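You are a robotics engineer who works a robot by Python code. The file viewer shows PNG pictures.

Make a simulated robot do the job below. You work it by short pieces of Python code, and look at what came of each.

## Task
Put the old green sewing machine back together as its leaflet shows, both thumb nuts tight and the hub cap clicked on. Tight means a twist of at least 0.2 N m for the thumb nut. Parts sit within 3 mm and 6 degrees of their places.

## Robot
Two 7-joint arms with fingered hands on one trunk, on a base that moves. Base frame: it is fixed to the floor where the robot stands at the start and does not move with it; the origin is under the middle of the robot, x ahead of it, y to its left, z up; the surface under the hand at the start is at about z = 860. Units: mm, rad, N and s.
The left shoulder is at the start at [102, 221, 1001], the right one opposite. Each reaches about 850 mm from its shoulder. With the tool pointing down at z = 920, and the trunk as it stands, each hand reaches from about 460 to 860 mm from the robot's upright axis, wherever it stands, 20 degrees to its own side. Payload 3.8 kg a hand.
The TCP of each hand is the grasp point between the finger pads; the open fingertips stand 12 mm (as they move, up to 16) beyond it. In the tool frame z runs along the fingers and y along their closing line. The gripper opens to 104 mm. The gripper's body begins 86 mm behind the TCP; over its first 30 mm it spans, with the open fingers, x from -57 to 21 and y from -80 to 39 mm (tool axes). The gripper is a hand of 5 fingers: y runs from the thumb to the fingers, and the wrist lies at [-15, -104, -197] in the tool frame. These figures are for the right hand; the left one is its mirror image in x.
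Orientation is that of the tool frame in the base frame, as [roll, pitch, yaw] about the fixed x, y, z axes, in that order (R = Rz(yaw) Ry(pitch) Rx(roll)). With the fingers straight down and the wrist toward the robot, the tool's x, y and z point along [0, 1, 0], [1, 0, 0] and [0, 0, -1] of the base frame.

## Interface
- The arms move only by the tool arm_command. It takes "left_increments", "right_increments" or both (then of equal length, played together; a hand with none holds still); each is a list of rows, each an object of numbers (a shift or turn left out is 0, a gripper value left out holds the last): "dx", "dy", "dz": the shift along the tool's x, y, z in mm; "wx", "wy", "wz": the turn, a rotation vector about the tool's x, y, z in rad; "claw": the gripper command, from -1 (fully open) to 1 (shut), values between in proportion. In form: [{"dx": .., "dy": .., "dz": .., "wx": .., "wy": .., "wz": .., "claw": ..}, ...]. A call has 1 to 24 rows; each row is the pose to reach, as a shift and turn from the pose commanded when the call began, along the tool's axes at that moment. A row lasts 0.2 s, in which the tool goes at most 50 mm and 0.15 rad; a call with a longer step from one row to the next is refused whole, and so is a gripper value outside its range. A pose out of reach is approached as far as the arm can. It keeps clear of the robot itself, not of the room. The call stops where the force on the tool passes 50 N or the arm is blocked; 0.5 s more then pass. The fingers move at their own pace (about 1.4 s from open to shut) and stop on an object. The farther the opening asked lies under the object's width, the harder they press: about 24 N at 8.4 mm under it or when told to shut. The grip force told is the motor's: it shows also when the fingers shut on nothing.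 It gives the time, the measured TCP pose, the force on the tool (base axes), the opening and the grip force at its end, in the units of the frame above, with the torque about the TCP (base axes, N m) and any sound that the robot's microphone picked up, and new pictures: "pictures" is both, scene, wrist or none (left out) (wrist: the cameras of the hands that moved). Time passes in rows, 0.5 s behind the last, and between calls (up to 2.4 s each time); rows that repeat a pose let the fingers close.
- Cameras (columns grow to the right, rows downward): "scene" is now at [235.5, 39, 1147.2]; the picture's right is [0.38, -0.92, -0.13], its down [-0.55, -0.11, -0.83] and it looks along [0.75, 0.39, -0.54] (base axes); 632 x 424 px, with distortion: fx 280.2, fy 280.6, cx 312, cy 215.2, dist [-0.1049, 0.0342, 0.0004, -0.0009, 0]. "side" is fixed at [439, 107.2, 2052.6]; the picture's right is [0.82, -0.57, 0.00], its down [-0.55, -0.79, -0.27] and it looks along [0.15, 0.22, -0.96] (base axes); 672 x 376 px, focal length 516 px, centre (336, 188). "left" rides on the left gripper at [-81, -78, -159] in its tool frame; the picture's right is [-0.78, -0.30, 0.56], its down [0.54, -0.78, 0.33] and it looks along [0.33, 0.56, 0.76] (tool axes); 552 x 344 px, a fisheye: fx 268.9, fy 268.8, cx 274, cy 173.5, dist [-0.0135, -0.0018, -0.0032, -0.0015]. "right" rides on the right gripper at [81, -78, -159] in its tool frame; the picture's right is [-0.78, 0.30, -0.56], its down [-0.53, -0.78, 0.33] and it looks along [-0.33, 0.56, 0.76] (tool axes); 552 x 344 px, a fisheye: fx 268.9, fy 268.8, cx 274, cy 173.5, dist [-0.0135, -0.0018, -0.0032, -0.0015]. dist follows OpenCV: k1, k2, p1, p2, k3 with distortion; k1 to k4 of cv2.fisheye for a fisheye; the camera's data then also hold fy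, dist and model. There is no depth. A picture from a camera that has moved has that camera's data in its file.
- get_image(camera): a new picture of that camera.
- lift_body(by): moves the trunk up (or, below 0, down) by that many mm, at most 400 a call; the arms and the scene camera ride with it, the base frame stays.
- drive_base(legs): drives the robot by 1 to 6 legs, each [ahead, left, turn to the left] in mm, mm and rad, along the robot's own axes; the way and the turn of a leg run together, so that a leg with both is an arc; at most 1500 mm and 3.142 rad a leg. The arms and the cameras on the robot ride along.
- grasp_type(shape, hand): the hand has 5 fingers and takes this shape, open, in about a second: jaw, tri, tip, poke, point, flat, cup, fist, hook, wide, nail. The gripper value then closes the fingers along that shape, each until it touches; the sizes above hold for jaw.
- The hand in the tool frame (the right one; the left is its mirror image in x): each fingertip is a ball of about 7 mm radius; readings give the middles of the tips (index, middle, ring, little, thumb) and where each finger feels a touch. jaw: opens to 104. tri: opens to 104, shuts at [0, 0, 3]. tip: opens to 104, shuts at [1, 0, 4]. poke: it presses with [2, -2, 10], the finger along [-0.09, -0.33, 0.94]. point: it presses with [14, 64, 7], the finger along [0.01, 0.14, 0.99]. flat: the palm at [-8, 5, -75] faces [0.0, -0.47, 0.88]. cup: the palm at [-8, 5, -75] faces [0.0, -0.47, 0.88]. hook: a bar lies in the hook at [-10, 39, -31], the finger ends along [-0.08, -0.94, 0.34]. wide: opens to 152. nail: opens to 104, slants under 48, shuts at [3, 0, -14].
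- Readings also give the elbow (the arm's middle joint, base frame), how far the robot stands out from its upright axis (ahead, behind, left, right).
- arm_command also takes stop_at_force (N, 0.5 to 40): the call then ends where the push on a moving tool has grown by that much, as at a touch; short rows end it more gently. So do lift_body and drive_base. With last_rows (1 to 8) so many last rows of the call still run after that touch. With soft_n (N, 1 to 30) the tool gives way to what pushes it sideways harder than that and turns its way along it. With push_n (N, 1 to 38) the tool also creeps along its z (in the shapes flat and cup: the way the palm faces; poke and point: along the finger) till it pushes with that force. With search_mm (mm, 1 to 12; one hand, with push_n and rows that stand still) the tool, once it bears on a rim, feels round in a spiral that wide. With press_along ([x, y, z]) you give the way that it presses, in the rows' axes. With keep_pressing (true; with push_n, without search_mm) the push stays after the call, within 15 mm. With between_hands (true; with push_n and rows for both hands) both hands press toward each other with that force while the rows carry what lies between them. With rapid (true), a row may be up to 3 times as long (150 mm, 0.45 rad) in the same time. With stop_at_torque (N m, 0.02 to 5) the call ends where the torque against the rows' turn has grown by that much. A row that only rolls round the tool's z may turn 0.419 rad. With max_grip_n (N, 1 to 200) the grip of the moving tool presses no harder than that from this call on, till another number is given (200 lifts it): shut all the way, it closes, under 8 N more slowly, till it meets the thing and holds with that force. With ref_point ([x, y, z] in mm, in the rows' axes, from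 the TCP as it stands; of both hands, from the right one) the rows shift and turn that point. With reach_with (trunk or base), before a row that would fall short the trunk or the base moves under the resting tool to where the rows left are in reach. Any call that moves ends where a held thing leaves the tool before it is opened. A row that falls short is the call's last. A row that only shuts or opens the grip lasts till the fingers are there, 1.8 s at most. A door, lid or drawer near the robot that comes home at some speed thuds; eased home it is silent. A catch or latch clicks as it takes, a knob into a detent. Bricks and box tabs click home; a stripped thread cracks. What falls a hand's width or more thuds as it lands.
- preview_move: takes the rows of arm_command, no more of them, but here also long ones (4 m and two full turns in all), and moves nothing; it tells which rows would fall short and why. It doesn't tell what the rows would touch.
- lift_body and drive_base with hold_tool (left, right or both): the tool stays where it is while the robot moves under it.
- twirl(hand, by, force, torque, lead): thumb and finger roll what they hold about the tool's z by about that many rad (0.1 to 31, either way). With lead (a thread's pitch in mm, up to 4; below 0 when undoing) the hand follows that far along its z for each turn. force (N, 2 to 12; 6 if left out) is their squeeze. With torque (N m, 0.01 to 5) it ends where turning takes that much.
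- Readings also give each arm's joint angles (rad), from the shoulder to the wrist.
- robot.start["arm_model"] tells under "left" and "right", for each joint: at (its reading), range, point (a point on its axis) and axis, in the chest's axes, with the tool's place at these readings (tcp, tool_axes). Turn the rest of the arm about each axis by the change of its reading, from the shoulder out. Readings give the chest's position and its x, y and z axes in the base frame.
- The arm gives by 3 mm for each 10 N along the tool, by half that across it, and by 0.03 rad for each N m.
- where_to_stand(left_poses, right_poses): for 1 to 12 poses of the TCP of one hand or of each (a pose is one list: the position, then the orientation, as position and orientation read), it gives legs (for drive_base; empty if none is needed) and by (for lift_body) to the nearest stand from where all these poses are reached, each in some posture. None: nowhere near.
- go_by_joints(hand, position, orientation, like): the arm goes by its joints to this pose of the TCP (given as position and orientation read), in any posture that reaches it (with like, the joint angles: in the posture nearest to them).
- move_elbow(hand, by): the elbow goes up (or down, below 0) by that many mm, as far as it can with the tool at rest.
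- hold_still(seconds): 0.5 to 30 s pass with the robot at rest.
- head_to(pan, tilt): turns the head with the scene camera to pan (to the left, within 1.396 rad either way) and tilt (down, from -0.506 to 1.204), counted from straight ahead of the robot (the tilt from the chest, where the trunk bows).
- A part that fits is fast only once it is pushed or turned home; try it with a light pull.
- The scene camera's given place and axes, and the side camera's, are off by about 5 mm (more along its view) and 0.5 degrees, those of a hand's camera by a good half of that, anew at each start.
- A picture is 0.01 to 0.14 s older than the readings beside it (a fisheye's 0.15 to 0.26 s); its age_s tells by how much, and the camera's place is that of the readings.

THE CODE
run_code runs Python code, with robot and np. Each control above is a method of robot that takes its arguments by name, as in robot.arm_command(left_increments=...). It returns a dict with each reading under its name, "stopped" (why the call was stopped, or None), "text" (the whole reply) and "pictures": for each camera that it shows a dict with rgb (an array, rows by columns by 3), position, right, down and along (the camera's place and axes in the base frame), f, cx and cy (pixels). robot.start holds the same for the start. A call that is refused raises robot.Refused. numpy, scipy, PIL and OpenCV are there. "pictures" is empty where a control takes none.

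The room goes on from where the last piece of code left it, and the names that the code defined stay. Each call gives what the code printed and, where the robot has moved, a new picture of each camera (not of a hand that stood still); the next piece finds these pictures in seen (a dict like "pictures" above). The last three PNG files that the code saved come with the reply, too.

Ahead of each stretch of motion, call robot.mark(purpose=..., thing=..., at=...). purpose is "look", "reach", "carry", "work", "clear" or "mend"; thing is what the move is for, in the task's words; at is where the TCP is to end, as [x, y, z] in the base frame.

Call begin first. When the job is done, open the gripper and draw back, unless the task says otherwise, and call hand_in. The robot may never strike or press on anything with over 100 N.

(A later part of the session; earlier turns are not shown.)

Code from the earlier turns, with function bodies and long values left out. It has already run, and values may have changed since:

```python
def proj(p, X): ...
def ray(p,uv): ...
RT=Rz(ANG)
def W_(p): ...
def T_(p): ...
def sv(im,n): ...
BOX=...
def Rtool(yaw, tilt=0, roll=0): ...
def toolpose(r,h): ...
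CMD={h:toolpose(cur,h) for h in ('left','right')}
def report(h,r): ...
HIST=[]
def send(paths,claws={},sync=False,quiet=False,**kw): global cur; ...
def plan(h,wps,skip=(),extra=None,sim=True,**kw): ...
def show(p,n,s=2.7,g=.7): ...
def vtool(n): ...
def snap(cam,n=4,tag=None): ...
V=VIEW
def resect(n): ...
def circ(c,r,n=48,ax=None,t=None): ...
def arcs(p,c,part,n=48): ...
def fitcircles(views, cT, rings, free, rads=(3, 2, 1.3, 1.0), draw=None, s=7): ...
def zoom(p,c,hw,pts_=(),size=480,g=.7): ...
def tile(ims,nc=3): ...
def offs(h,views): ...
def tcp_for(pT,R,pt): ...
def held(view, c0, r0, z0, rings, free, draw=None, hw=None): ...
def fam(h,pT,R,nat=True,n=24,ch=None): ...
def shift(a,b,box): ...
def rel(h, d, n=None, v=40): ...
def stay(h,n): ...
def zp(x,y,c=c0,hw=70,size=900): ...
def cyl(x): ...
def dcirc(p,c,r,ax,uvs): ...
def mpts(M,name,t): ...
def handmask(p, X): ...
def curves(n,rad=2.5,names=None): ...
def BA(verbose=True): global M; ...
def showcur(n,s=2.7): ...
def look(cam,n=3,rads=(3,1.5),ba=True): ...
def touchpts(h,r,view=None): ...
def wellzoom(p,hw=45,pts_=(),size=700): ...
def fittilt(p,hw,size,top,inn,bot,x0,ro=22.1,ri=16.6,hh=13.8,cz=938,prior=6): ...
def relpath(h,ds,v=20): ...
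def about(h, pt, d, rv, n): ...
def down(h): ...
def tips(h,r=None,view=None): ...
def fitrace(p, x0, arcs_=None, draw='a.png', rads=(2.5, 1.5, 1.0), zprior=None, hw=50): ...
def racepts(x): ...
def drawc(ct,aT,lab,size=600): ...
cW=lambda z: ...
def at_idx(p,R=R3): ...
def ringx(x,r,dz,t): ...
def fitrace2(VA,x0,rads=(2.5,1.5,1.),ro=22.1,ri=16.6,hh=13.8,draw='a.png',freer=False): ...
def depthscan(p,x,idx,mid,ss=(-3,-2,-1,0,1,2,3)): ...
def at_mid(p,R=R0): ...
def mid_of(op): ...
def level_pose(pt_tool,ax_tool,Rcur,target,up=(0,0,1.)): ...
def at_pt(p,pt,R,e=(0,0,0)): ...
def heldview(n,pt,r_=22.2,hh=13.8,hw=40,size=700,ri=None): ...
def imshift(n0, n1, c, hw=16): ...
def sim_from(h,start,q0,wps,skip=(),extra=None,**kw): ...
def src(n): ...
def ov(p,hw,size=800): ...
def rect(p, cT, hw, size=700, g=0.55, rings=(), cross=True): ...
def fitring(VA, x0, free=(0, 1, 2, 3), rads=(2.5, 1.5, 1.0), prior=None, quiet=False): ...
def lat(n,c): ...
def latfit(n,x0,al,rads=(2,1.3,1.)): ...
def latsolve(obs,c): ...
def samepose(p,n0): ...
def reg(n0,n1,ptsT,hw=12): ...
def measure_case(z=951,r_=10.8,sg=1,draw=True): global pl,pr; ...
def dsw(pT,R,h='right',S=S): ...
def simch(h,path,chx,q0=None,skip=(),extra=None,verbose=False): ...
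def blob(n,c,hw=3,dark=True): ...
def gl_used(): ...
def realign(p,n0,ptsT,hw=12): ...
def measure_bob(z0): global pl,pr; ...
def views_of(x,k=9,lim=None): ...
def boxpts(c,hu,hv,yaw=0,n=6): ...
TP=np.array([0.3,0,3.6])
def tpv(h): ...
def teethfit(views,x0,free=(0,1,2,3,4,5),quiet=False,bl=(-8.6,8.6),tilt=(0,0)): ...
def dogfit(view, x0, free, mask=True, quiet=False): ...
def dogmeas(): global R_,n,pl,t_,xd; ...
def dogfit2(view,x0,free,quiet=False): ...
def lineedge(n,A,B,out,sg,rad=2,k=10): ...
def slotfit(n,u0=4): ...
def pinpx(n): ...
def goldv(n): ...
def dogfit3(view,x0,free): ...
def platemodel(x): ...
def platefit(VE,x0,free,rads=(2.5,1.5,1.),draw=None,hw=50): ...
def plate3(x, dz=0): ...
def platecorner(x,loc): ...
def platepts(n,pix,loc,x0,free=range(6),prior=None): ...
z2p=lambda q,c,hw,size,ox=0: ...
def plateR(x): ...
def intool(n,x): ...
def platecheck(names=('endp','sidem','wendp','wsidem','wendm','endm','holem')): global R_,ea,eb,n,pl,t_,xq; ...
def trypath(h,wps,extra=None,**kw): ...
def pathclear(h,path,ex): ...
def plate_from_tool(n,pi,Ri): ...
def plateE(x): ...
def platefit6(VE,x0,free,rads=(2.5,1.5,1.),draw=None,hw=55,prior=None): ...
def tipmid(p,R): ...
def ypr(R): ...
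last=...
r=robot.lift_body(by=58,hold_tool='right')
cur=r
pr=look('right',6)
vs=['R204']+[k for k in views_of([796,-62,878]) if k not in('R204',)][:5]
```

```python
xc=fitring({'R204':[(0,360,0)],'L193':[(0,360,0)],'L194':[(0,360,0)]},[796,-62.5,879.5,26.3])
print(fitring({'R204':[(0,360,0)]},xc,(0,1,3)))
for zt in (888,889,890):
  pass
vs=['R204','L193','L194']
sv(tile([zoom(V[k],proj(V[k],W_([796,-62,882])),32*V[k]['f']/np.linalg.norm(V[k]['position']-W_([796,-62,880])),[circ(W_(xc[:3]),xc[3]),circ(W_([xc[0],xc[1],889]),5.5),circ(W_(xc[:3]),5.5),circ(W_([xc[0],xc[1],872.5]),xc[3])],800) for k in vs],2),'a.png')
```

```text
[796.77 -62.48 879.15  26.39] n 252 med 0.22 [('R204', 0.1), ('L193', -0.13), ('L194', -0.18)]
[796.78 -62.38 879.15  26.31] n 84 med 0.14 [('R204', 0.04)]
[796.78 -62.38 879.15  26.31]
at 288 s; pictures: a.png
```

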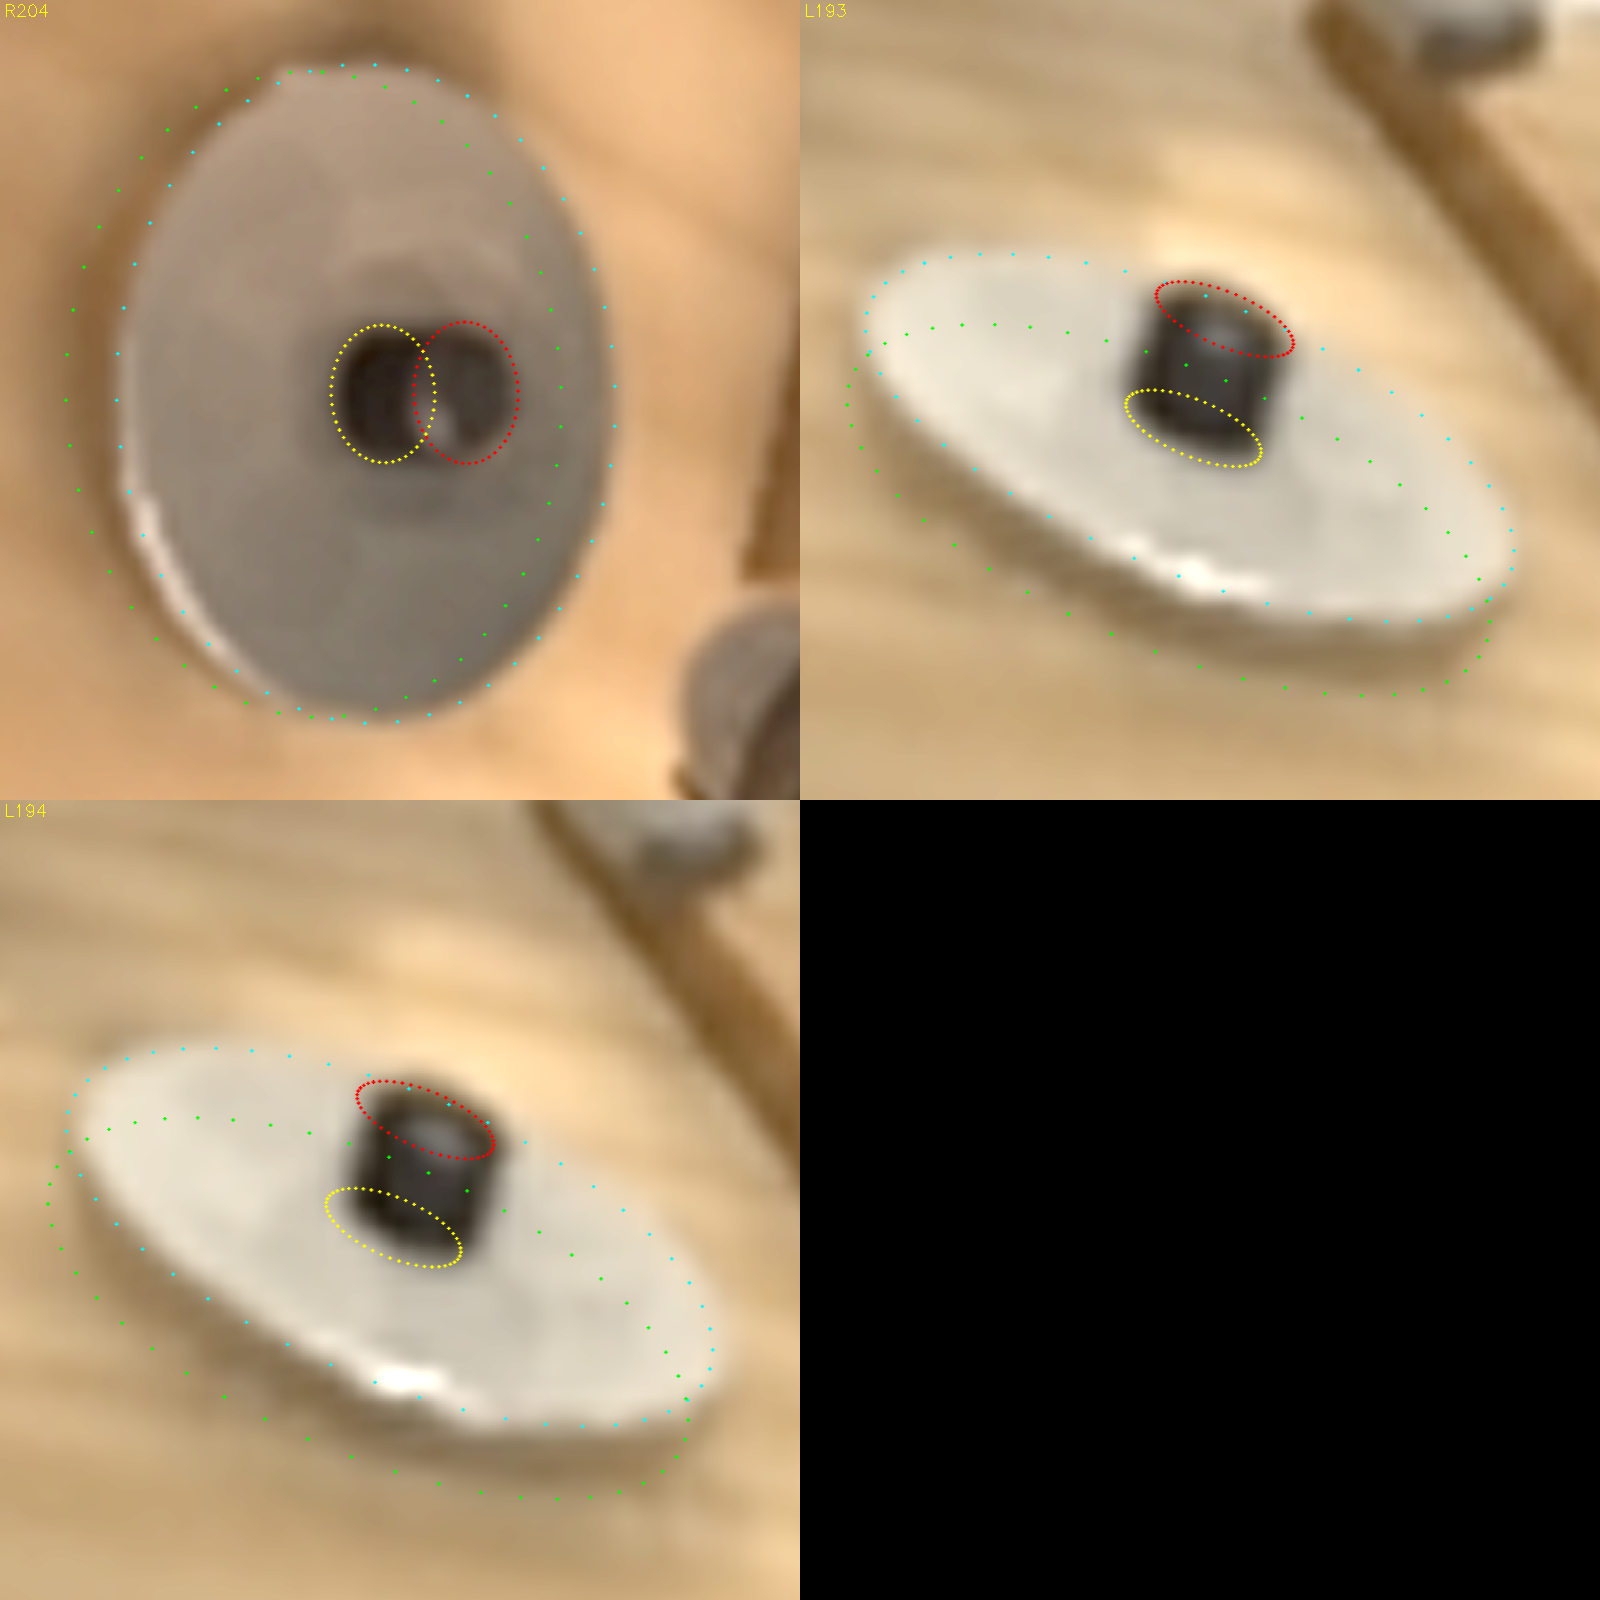

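```python
Rl=Rtool(-20,0)
pL=plan('left',[((590,590,1022),Rtool(65,-22)),((539,734,1024),Rl)],v=200,w=.62,blend=30)
t_,R_=vtool('R204'); e_=T_(CMD['right'][0]-t_); print(e_)
Rc=Rtool(-10.4,-20)
pR=plan('right',[at_pt([796.8,-62.4,893],TP,Rc,e_)],v=50)
print(len(pL),len(pR)); print(TP)
```

```text
sim left rows 19 ik True hand (22.9, 'shirt', 15, 6) arm (160.0, 'head', 11, 0) jmargin 0.12 elbow [ 146.  846. 1342.] q [ 0.28  1.47 -0.76  2.11  1.29 -0.58 -0.09]
 preview: every row is in reach
[ 0.82 -0.13 -0.7 ]
 sim right rows 7 ik True hand (1.0, 'pins', 14, 6) arm (187.0, 'pins', 11, 6) jmargin 0.78 elbow [ 495. -106. 1313.] q [ 0.28  1.39 -1.04  1.62  0.3  -0.84  1.38]
 preview: every row is in reach
19 7
[0.3 0.  3.6]
at 288 s; pictures: scene, side
```

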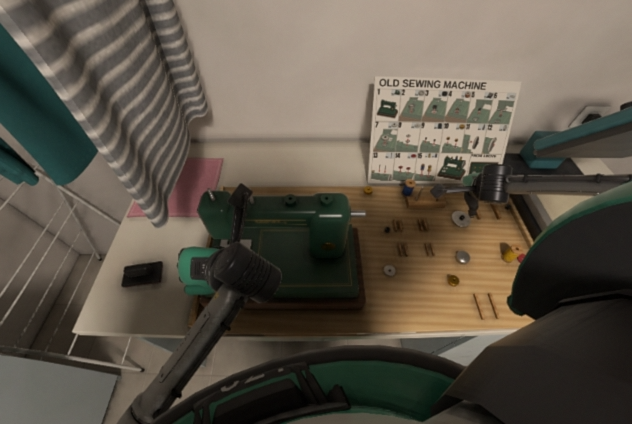

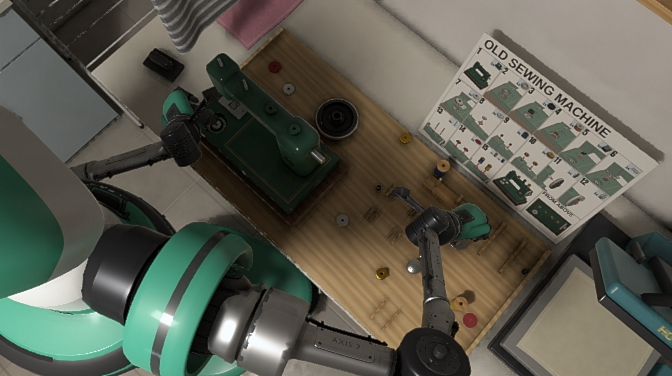

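```python
vs=['R204','L194','L184']+[k for k in views_of([855,30,900]) if k[0]=='R' and k not in ('R204','R164')][:3]; print(vs)
ims=[]
for k in vs:
    c=proj(V[k],W_([855,30,905])); hw=75*V[k]['f']/np.linalg.norm(V[k]['position']-W_([855,30,905])); ims.append(zoom(V[k],c,hw,[],600)); print(k,c.round(1),round(hw,2),T_(np.array(V[k]['position'])).round())
sv(tile(ims,3),'a.png')
```

```text
['R204', 'L194', 'L184', 'R3', 'R0']
R204 [177.9  92.2] 101.17 [ 739.   82. 1059.]
L194 [357.   15.7] 47.14 [ 463.  106. 1059.]
L184 [360.6  25.2] 46.05 [ 455.  124. 1057.]
R3 [170.8  77. ] 29.36 [ 400.   11. 1419.]
R0 [170.7  77.1] 29.34 [ 400.   10. 1420.]
at 288 s; pictures: a.png
```

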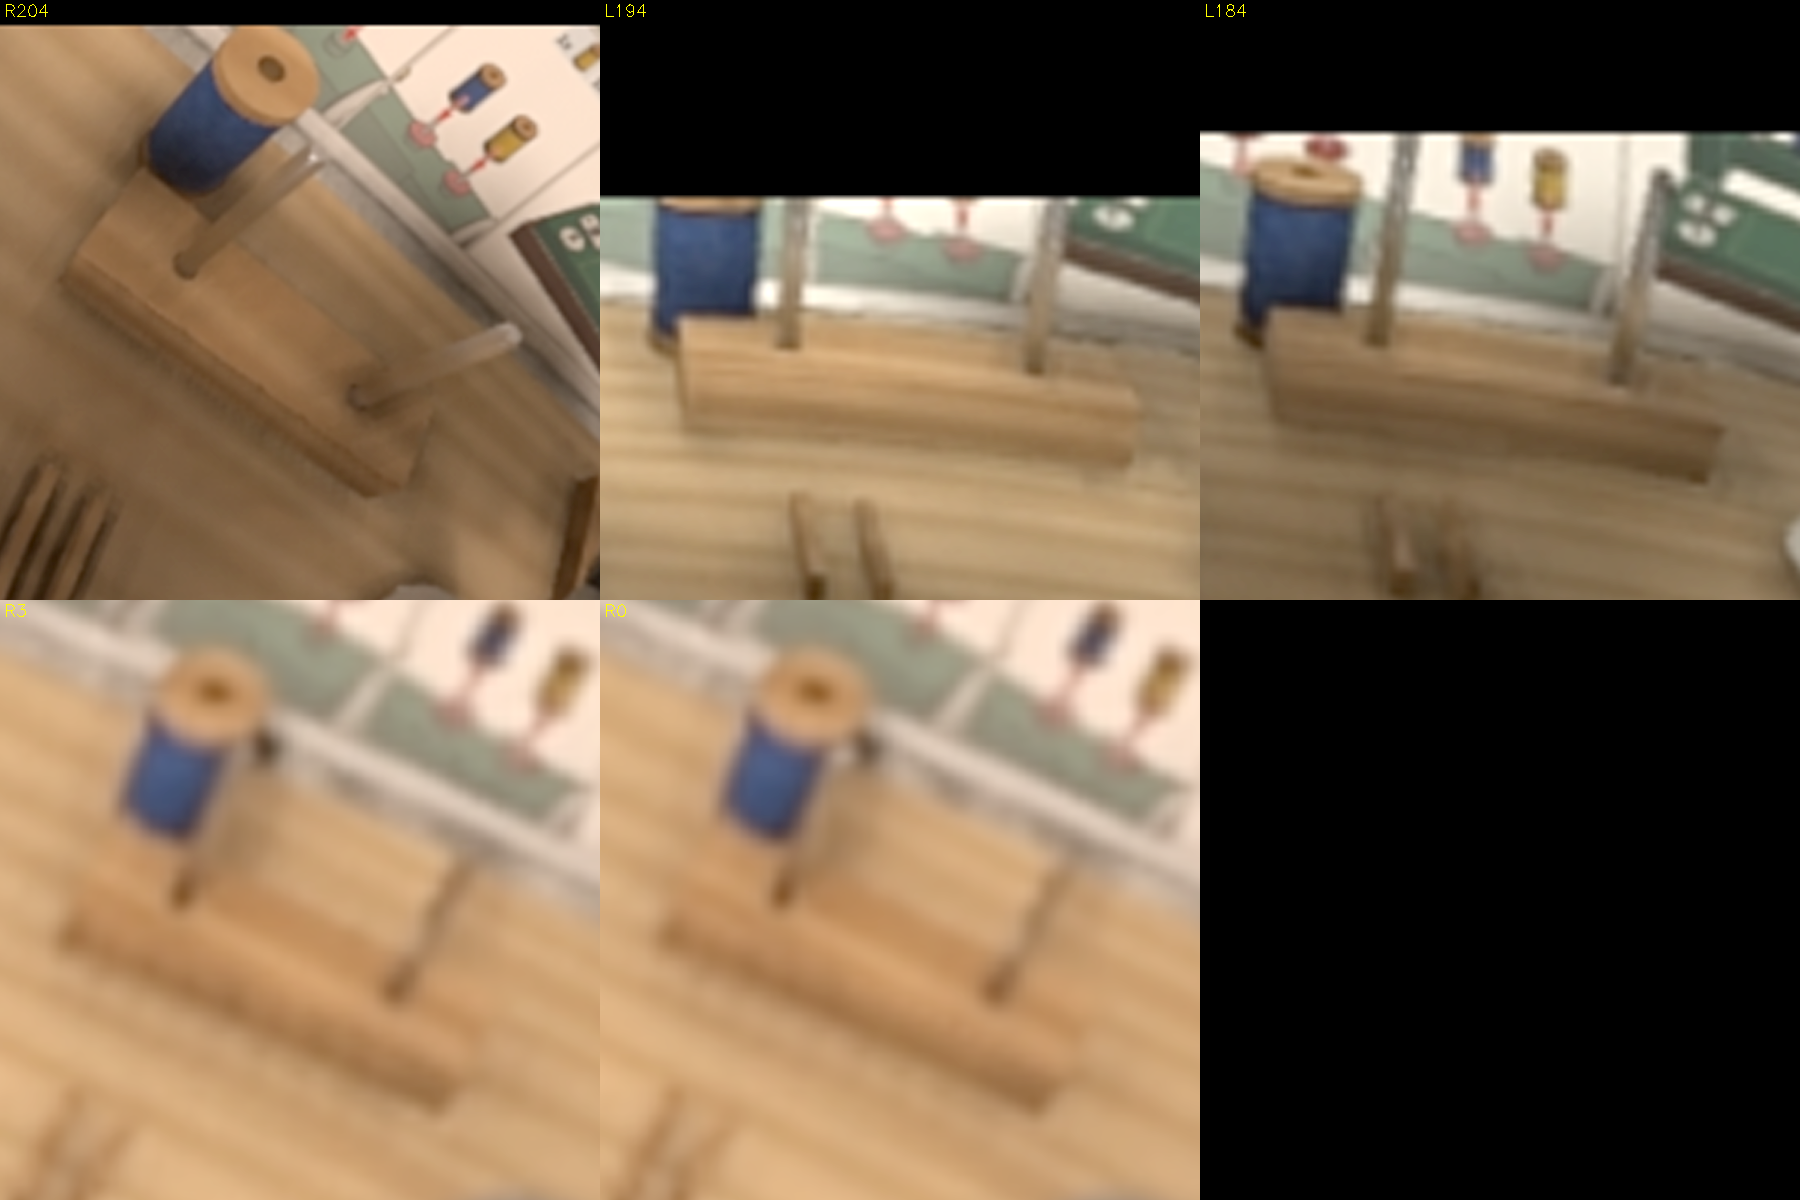

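```python
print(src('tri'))
Z={'R204':([177.9,92.2],101.17,(0,0)),'L194':([357,15.7],47.14,(600,0)),'L184':([360.6,25.2],46.05,(1200,0)),'R3':([170.8,77],29.36,(0,600))}
def zp(k,x,y,Z=None,size=600):
    c,hw,o=Z[k]; return np.array(c)-hw+(np.array([x,y])-o)*2*hw/size
def triZ(d,Z,size=600):
    A=np.zeros((3,3)); b=np.zeros(3); L=[]
    for k,xy in d.items():
        uv=zp(k,*xy,Z=Z,size=size); dr=ray(V[k],uv); dr=dr/np.linalg.norm(dr); o=np.array(V[k]['position']); L.append((k,uv,o,dr))
    X=None
    for it in range(2):
        A[:]=0; b[:]=0
        for k,uv,o,dr in L:
            w=1 if X is None else (V[k]['f']/np.linalg.norm(X-o))**2; Pm=np.eye(3)-np.outer(dr,dr); A+=w*Pm; b+=w*Pm@o
        X=np.linalg.solve(A,b)
    return T_(X),[np.round(proj(V[k],X)-uv,1).tolist() for k,uv,o,dr in L]
print('A base',triZ({'R204':(186,266),'L194':(789,343),'L184':(1379,340),'R3':(181,897)},Z))
print('B base',triZ({'R204':(360,398),'L194':(1036,368),'L184':(1620,378),'R3':(397,990)},Z))
print('B top',triZ({'R204':(512,333),'L184':(1661,176)},Z))
print('blue top',triZ({'R204':(271,68),'L184':(1305,172),'R3':(213,691)},Z))
print('block corner',triZ({'R204':(407,486),'L194':(1140,414),'L184':(1722,432)},Z))
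print('block corner2',triZ({'R204':(66,265),'L194':(683,372),'L184':(1268,366)},Z))
```

```text
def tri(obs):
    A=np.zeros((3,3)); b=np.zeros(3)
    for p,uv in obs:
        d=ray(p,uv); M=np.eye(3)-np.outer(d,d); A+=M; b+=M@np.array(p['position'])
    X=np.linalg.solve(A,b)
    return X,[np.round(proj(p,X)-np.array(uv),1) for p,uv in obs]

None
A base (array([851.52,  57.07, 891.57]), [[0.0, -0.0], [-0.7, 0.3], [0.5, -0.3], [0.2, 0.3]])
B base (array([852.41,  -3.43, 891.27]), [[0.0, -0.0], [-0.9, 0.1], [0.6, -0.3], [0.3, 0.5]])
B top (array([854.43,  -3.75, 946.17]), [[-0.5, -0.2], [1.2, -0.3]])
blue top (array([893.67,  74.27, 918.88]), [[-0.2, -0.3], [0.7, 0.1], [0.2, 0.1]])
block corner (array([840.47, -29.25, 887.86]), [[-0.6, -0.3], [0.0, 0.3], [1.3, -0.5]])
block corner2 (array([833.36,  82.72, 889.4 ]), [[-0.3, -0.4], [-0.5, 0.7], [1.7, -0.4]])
at 288 s; pictures: none, as the robot has not moved
```

```python
BOX.pop('pins'); BOX['block']=([834,-30,870],[871,84,892]); BOX['pinA']=([848,53,880],[857,61,947]); BOX['pinB']=([849,-8,880],[858,0,947]); BOX['bspool']=([879,60,870],[909,89,920])
pR=plan('right',[at_pt([796.8,-62.4,892.5],TP,Rc,e_)],v=50)
pR=stay('right',len(pL)-len(pR))+pR
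robot.mark(purpose='reach',thing='round cover',at=pR[-1][0].tolist())
r=send({'left':pL,'right':pR})
if not r['stopped']: CMD['left']=pL[-1]; CMD['right']=pR[-1]
pr=look('right',6); n=pr['name']; pl=look('left',6)
t_,R_=vtool(n); print('TP',T_(t_+R_@TP),tips('right',view=n)[[0,4]])
xc2=fitring({n:[(0,360,0)]},xc,(0,1)); 
sv(zoom(pr,proj(pr,W_([796.8,-62.4,885])),50,[circ(W_(xc2[:3]),xc2[3]),circ(W_([xc2[0],xc2[1],889]),5.2),tips('right',view=n)[[0,4]]@RT.T],900),'a.png')
```

```text
sim right rows 7 ik True hand (23.4, 'pinB', 10, 6) arm (194.3, 'pinB', 11, 6) jmargin 0.78 elbow [ 495. -106. 1312.] q [ 0.28  1.39 -1.04  1.62  0.3  -0.84  1.38]
 preview: every row is in reach
left t=292.3 T [ 538.44  732.48 1025.6 ] yaw -20.0 z [ 0. -0. -1.] F [-0.24 -0.15  1.2 ] Tq [ 0.    0.   -0.01] open 27.1 grip 0.2 stop: None | cmd-meas [ 0.56  1.52 -1.6 ] 0.08
    {"left joints allow a turn about the tool's z of": [3.142, -2.618], "right joints allow a turn about the tool's z of": [2.269, -0.524]}
right t=292.3 T [797.04 -61.28 896.  ] yaw -10.6 z [-0.07 -0.34 -0.94] F [-0.48 -0.3   0.4 ] Tq [-0.03  0.01  0.  ] open 25.9 grip 0.0 stop: None | cmd-meas [ 0.75 -0.31 -0.71] 0.34
    {"left joints allow a turn about the tool's z of": [3.142, -2.618], "right joints allow a turn about the tool's z of": [2.269, -0.524]}
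view R206
 tcp [797.07 -60.68 896.54] cmd-act [ 0.72 -0.91 -1.26] tilt [ -65.69 -336.37] pts 5 crv 0
view L207
 tcp [ 538.96  732.56 1026.13] cmd-act [ 0.04  1.44 -2.13] tilt [ 0.64 -1.36] pts 0 crv 11
TP [796.88 -61.61 893.06] [[817.38 -65.7  892.77]
 [777.08 -58.76 895.02]]
[796.81 -62.27 879.15  26.39] n 79 med 0.28 [('R206', -0.0)]
at 292 s; pictures: scene, right, left, side, a.png
```

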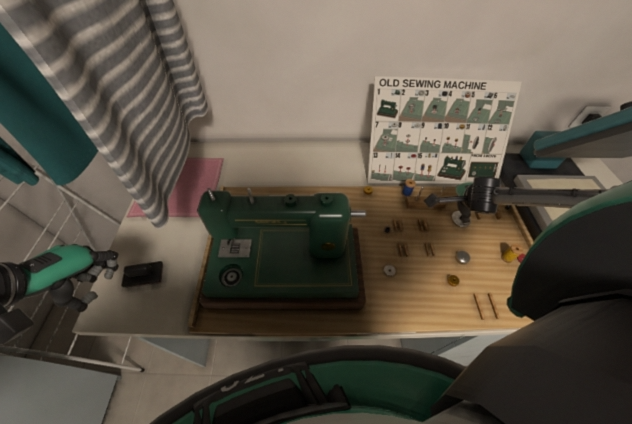

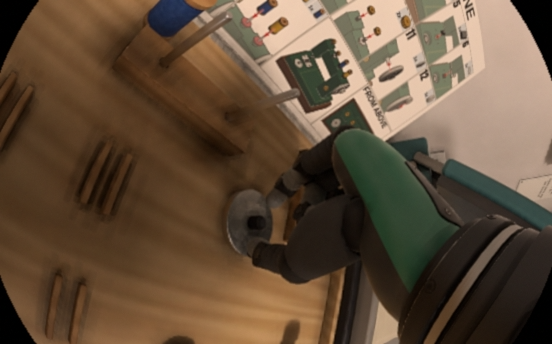

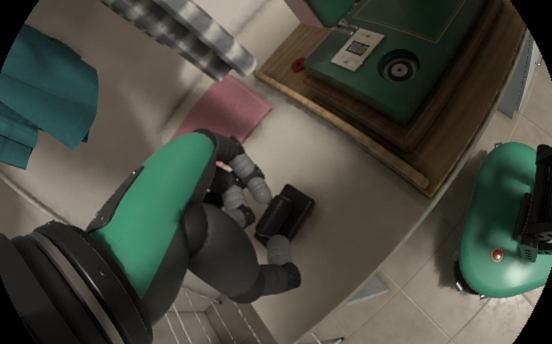

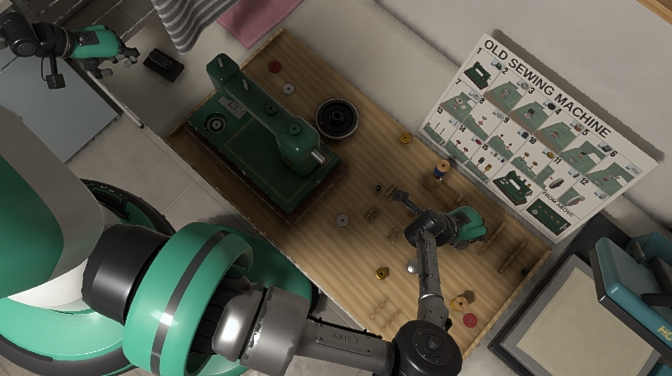

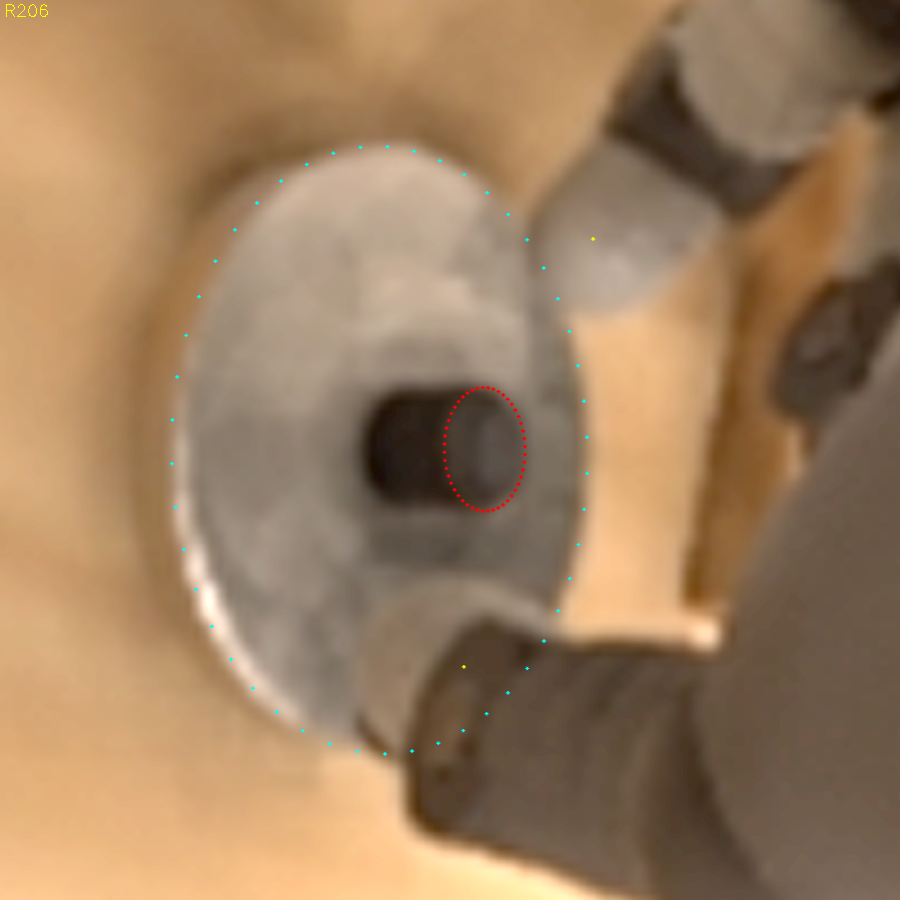

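```python
path=relpath('right',[(0,-.4,-6.0)],v=12)
r=send({'right':path},stop_at_force=2)
if not r['stopped']: CMD['right']=path[-1]
r=send({'right':stay('right',2)},{'right':1},max_grip_n=9)
r=send({'right':stay('right',1)},{'right':1}) if r['right_finger_force']<3 else r
pr=look('right',6); n=pr['name']; t_,R_=vtool(n); print('TP',T_(t_+R_@TP),tips('right',view=n)[[0,4]],touchpts('right',cur,n))
xc2=fitring({n:[(0,360,0)]},xc,(0,1)); Rpick=n
sv(zoom(pr,proj(pr,W_([796.8,-62.4,885])),50,[circ(W_(xc2[:3]),xc2[3]),circ(W_([xc2[0],xc2[1],889]),5.2),tips('right',view=n)[[0,4]]@RT.T],900),'a.png')
```

```text
right t=293.3 T [796.91 -61.87 890.8 ] yaw -10.4 z [-0.06 -0.34 -0.94] F [-0.56  0.23  1.4 ] Tq [-0.02 -0.02  0.01] open 25.9 grip 0.0 stop: None | cmd-meas [ 0.88 -0.13 -1.51] 0.14
    {'right_touch': [[2.8, 23.3, 12.5], None, None, None, None], "right joints allow a turn about the tool's z of": [2.269, -0.524]}
right t=295.0 T [797.29 -61.55 890.8 ] yaw -10.6 z [-0.06 -0.34 -0.94] F [ 0.17 -1.06  2.5 ] Tq [-0.02 -0.03  0.01] open 9.1 grip 8.7 stop: None | cmd-meas [ 0.5  -0.45 -1.51] 0.24
    {'left_mean force': [0.0, -0.04, -0.04], 'right_mean force': [0.66, -0.17, 2.65], 'right_touch': [[1.8, 7.1, 5.5], None, None, None, [-0.8, -7.0, 3.6]], "right joints allow a turn about the tool's z of": [2.269, -0.524]}
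view R208
 tcp [797.02 -61.39 891.05] cmd-act [ 0.77 -0.61 -1.76] tilt [ -61.84 -338.1 ] pts 5 crv 0
TP [796.85 -62.33 887.57] [[805.82 -63.27 887.21]
 [785.41 -58.71 888.93]] [array([803.97, -62.89, 885.27]), None, None, None, array([789.77, -62.06, 887.94])]
[795.85 -61.82 879.15  26.39] n 71 med 0.25 [('R208', -0.05)]
at 295 s; pictures: scene, right, side, a.png
```

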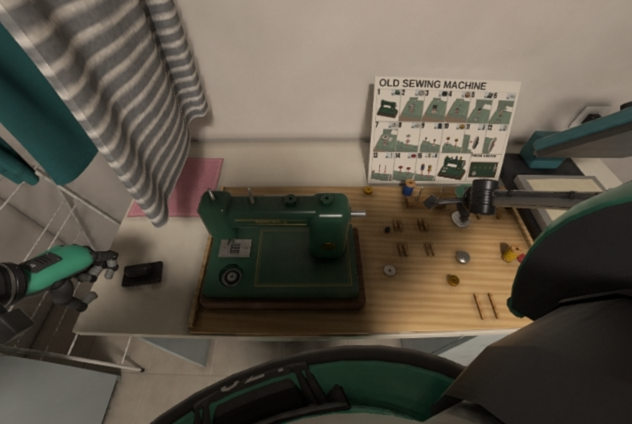

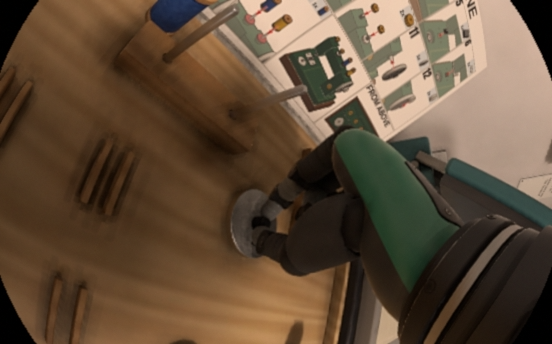

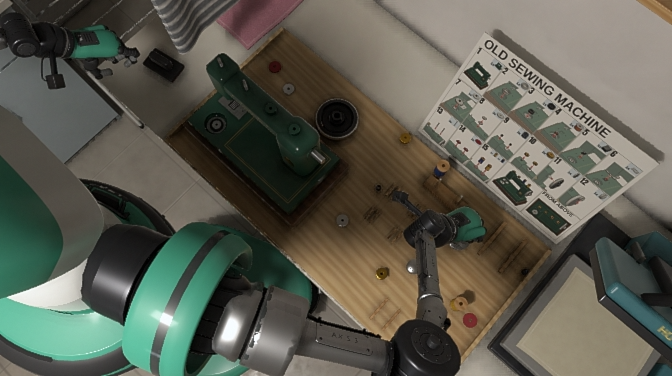

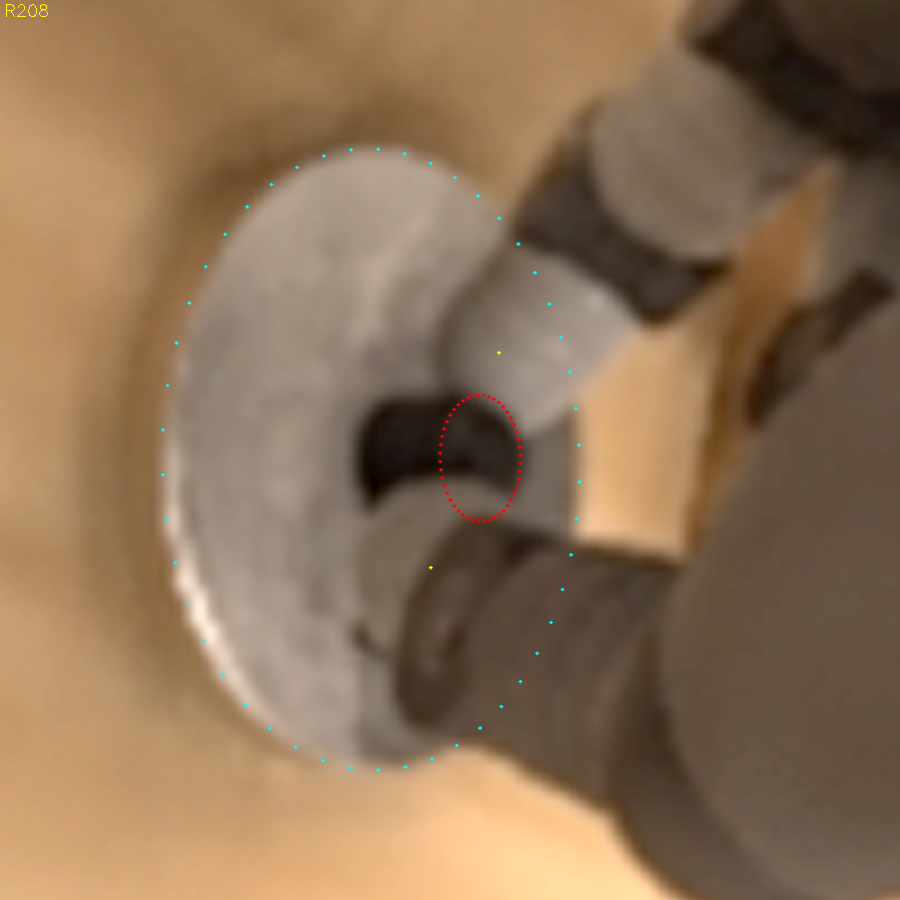

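```python
t0,R0_=vtool(Rpick); cov_t=R0_.T@(W_(xc2[:3])-t0); cov_R=R0_.T@RT; print(cov_t)
path=relpath('right',[(0,0,16)],v=25)
robot.mark(purpose='carry',thing='round cover',at=W_([605.5,527,955]).tolist())
r=send({'right':path})
if not r['stopped']: CMD['right']=path[-1]
pr=look('right',6); n=pr['name']; t_,R_=vtool(n); c=T_(t_+R_@cov_t); print(c)
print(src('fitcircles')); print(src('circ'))
sv(zoom(pr,proj(pr,W_(c+[0,0,6])),50,[circ(W_(c),26.35),circ(W_(c+[0,0,9.9]),5.2)],900),'a.png')
```

```text
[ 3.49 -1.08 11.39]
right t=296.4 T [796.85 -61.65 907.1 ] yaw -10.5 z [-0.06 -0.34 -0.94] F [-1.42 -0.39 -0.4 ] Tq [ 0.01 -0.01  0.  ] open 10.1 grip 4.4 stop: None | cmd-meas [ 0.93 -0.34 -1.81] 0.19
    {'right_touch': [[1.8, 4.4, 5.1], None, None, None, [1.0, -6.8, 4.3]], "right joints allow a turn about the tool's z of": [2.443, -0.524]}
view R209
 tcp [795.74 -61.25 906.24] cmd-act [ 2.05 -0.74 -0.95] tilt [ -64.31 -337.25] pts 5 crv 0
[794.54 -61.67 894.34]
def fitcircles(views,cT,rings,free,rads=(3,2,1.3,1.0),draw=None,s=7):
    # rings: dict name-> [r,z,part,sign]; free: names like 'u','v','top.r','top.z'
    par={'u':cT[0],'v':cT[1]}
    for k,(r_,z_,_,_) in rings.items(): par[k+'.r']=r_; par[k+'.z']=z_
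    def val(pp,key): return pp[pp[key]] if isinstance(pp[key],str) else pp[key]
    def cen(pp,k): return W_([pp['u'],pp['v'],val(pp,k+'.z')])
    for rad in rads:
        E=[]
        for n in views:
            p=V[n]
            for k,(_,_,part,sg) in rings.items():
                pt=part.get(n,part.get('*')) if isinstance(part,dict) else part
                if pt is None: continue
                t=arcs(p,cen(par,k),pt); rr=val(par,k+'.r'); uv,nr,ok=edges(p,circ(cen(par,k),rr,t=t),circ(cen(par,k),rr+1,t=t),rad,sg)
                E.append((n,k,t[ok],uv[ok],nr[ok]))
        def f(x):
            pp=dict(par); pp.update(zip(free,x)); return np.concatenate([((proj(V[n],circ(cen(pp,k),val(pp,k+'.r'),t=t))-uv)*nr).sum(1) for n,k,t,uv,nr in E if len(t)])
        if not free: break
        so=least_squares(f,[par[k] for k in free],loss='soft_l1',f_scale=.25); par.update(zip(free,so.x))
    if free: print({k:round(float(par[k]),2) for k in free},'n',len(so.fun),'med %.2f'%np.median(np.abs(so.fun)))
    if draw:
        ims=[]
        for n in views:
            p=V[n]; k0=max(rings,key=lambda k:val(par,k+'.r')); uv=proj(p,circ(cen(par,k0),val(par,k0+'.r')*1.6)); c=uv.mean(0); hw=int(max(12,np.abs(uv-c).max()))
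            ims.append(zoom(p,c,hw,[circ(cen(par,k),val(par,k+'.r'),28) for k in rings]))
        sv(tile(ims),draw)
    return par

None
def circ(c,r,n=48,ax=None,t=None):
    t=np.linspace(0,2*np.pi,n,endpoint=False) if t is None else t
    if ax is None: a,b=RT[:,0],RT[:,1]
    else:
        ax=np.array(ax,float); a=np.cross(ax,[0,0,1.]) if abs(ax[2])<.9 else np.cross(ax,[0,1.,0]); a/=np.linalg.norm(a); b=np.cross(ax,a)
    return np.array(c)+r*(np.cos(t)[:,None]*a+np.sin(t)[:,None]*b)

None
at 296 s; pictures: scene, right, side, a.png
```

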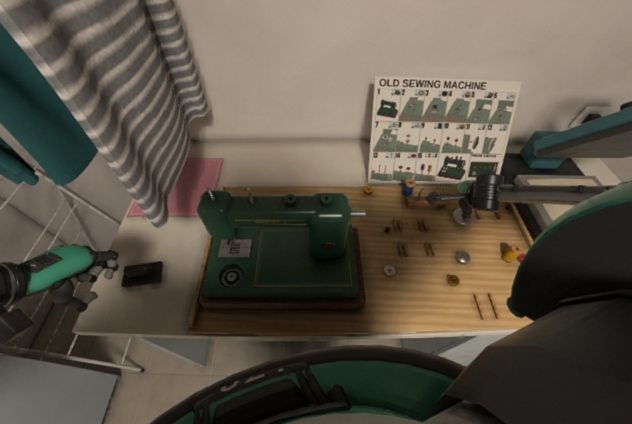

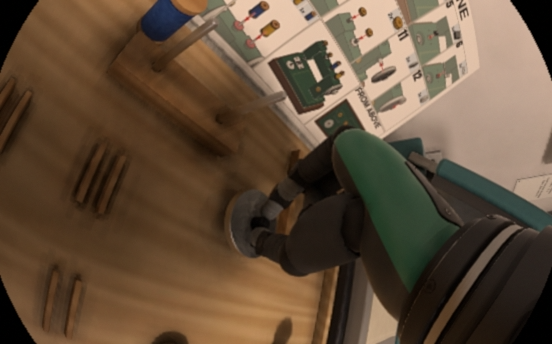

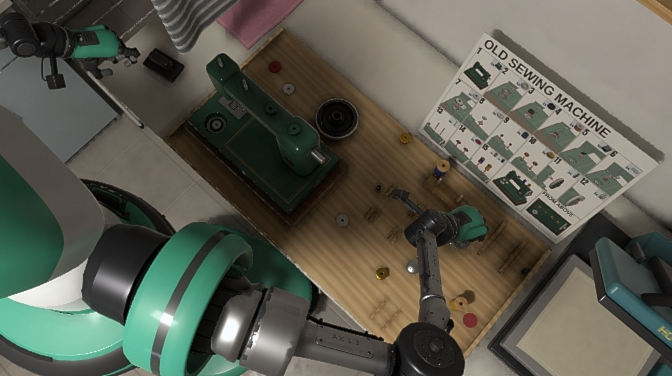

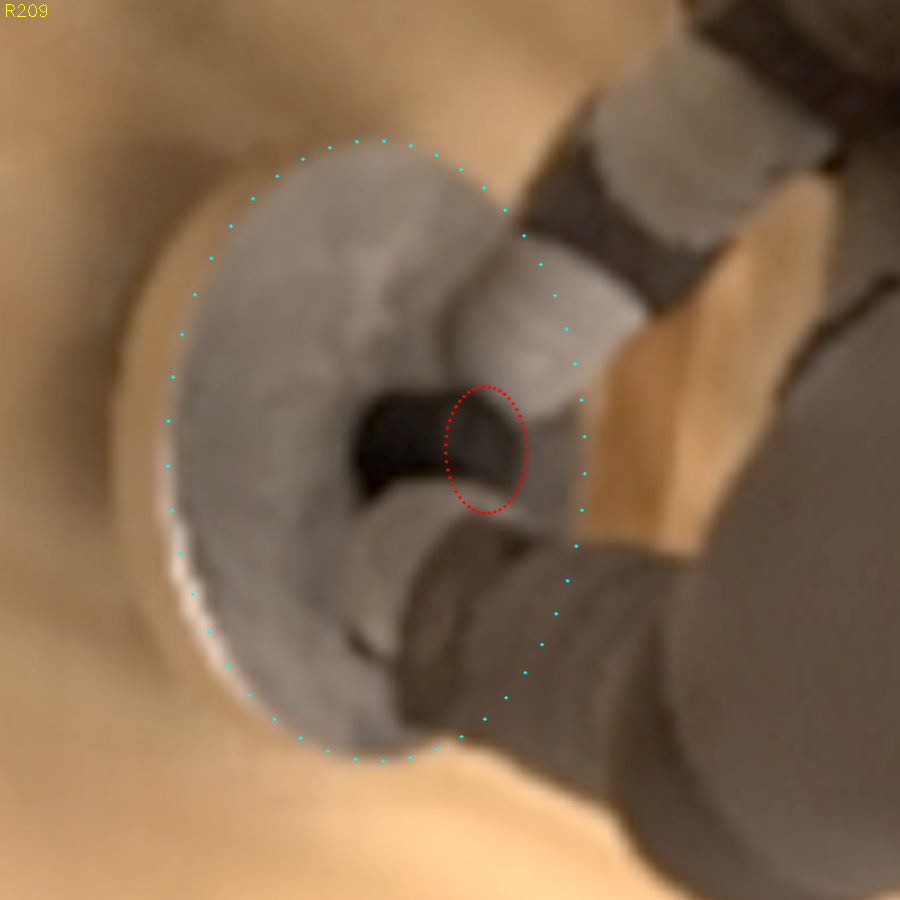

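```python
p2_=snap('right',6); cpx=proj(V['R209'],W_(c+[0,22,0]))
print(imshift('R208','R209',proj(V['R209'],W_(c+[0,6,3])),7),imshift('R209',p2_['name'],proj(V['R209'],W_(c+[0,6,3])),7))
CEX=[list(cov_t+cov_R@np.array([26.3*np.cos(a),26.3*np.sin(a),-5]))+[1] for a in np.linspace(0,2*np.pi,12,endpoint=False)]
Rw=Rtool(72,-20)
pe=tcp_for([605.5,527,955.5],Rw,cov_t); print(pe)
wps=[((780,-50,950),Rtool(-5,-20)),((690,60,965),Rtool(25,-18)),((610,170,975),Rtool(55,-14)),((572,340,985),Rtool(70,-10)),((578,480,988),Rtool(72,-15)),(pe+[-4,-3,10],Rw),(pe,Rw)]
path=plan('right',wps,extra=CEX,v=150,w=.5,blend=25,ramp=.7)
print(pathclear('right',path,CEX))
```

```text
view R210
(0.9935726466038588, array([-1.2 ,  0.56])) (0.9993558409878972, array([ 0.02, -0.01]))
[605.25 528.22 967.4 ]
 sim right rows 29 ik True hand (7.4, 'bed', 38, 28) arm (85.3, 'pillar', 7, 28) jmargin 0.04 elbow [ 522.  117. 1139.] q [ 0.48  0.39 -1.22  1.92  0.06 -1.2   0.31]
 preview: every row is in reach
[((19.1, 'table'), (27.9, 'pinB')), ((27.0, 'block'), (30.7, 'pinB')), ((41.2, 'block'), (33.8, 'pinB')), ((56.2, 'block'), (43.1, 'pinB')), ((64.1, 'table'), (58.3, 'pinB')), ((66.7, 'table'), (79.2, 'pinA')), ((69.3, 'table'), (93.7, 'pinA')), ((71.9, 'table'), (107.2, 'table')), ((74.2, 'table'), (109.9, 'table')), ((75.9, 'table'), (112.0, 'table')), ((77.4, 'table'), (93.3, 'shaft')), ((78.9, 'table'), (76.5, 'shaft')), ((80.4, 'table'), (65.8, 'shaft')), ((65.9, 'plinth'), (59.7, 'shaft')), ((45.1, 'bed'), (47.7, 'shaft')), ((23.6, 'bed'), (35.1, 'shaft')), ((17.7, 'bed'), (22.9, 'pillar')), ((17.5, 'bed'), (9.3, 'pillar')), ((18.9, 'bed'), (12.7, 'pillar')), ((20.3, 'bed'), (18.1, 'pillar')), ((21.5, 'bed'), (20.1, 'pillar')), ((22.5, 'bed'), (32.9, 'pillar')), ((23.6, 'bed'), (33.5, 'arm')), ((24.6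, 'bed'), (33.7, 'arm')), ((24.9, 'bed'), (32.2, 'head')), ((21.6, 'bed'), (22.7, 'head')), ((16.4, 'bed'), (16.1, 'head')), ((10.0, 'bed'), (11.9, 'head')), ((7.4, 'bed'), (10.5, 'head'))]
at 296 s; pictures: scene, side
```

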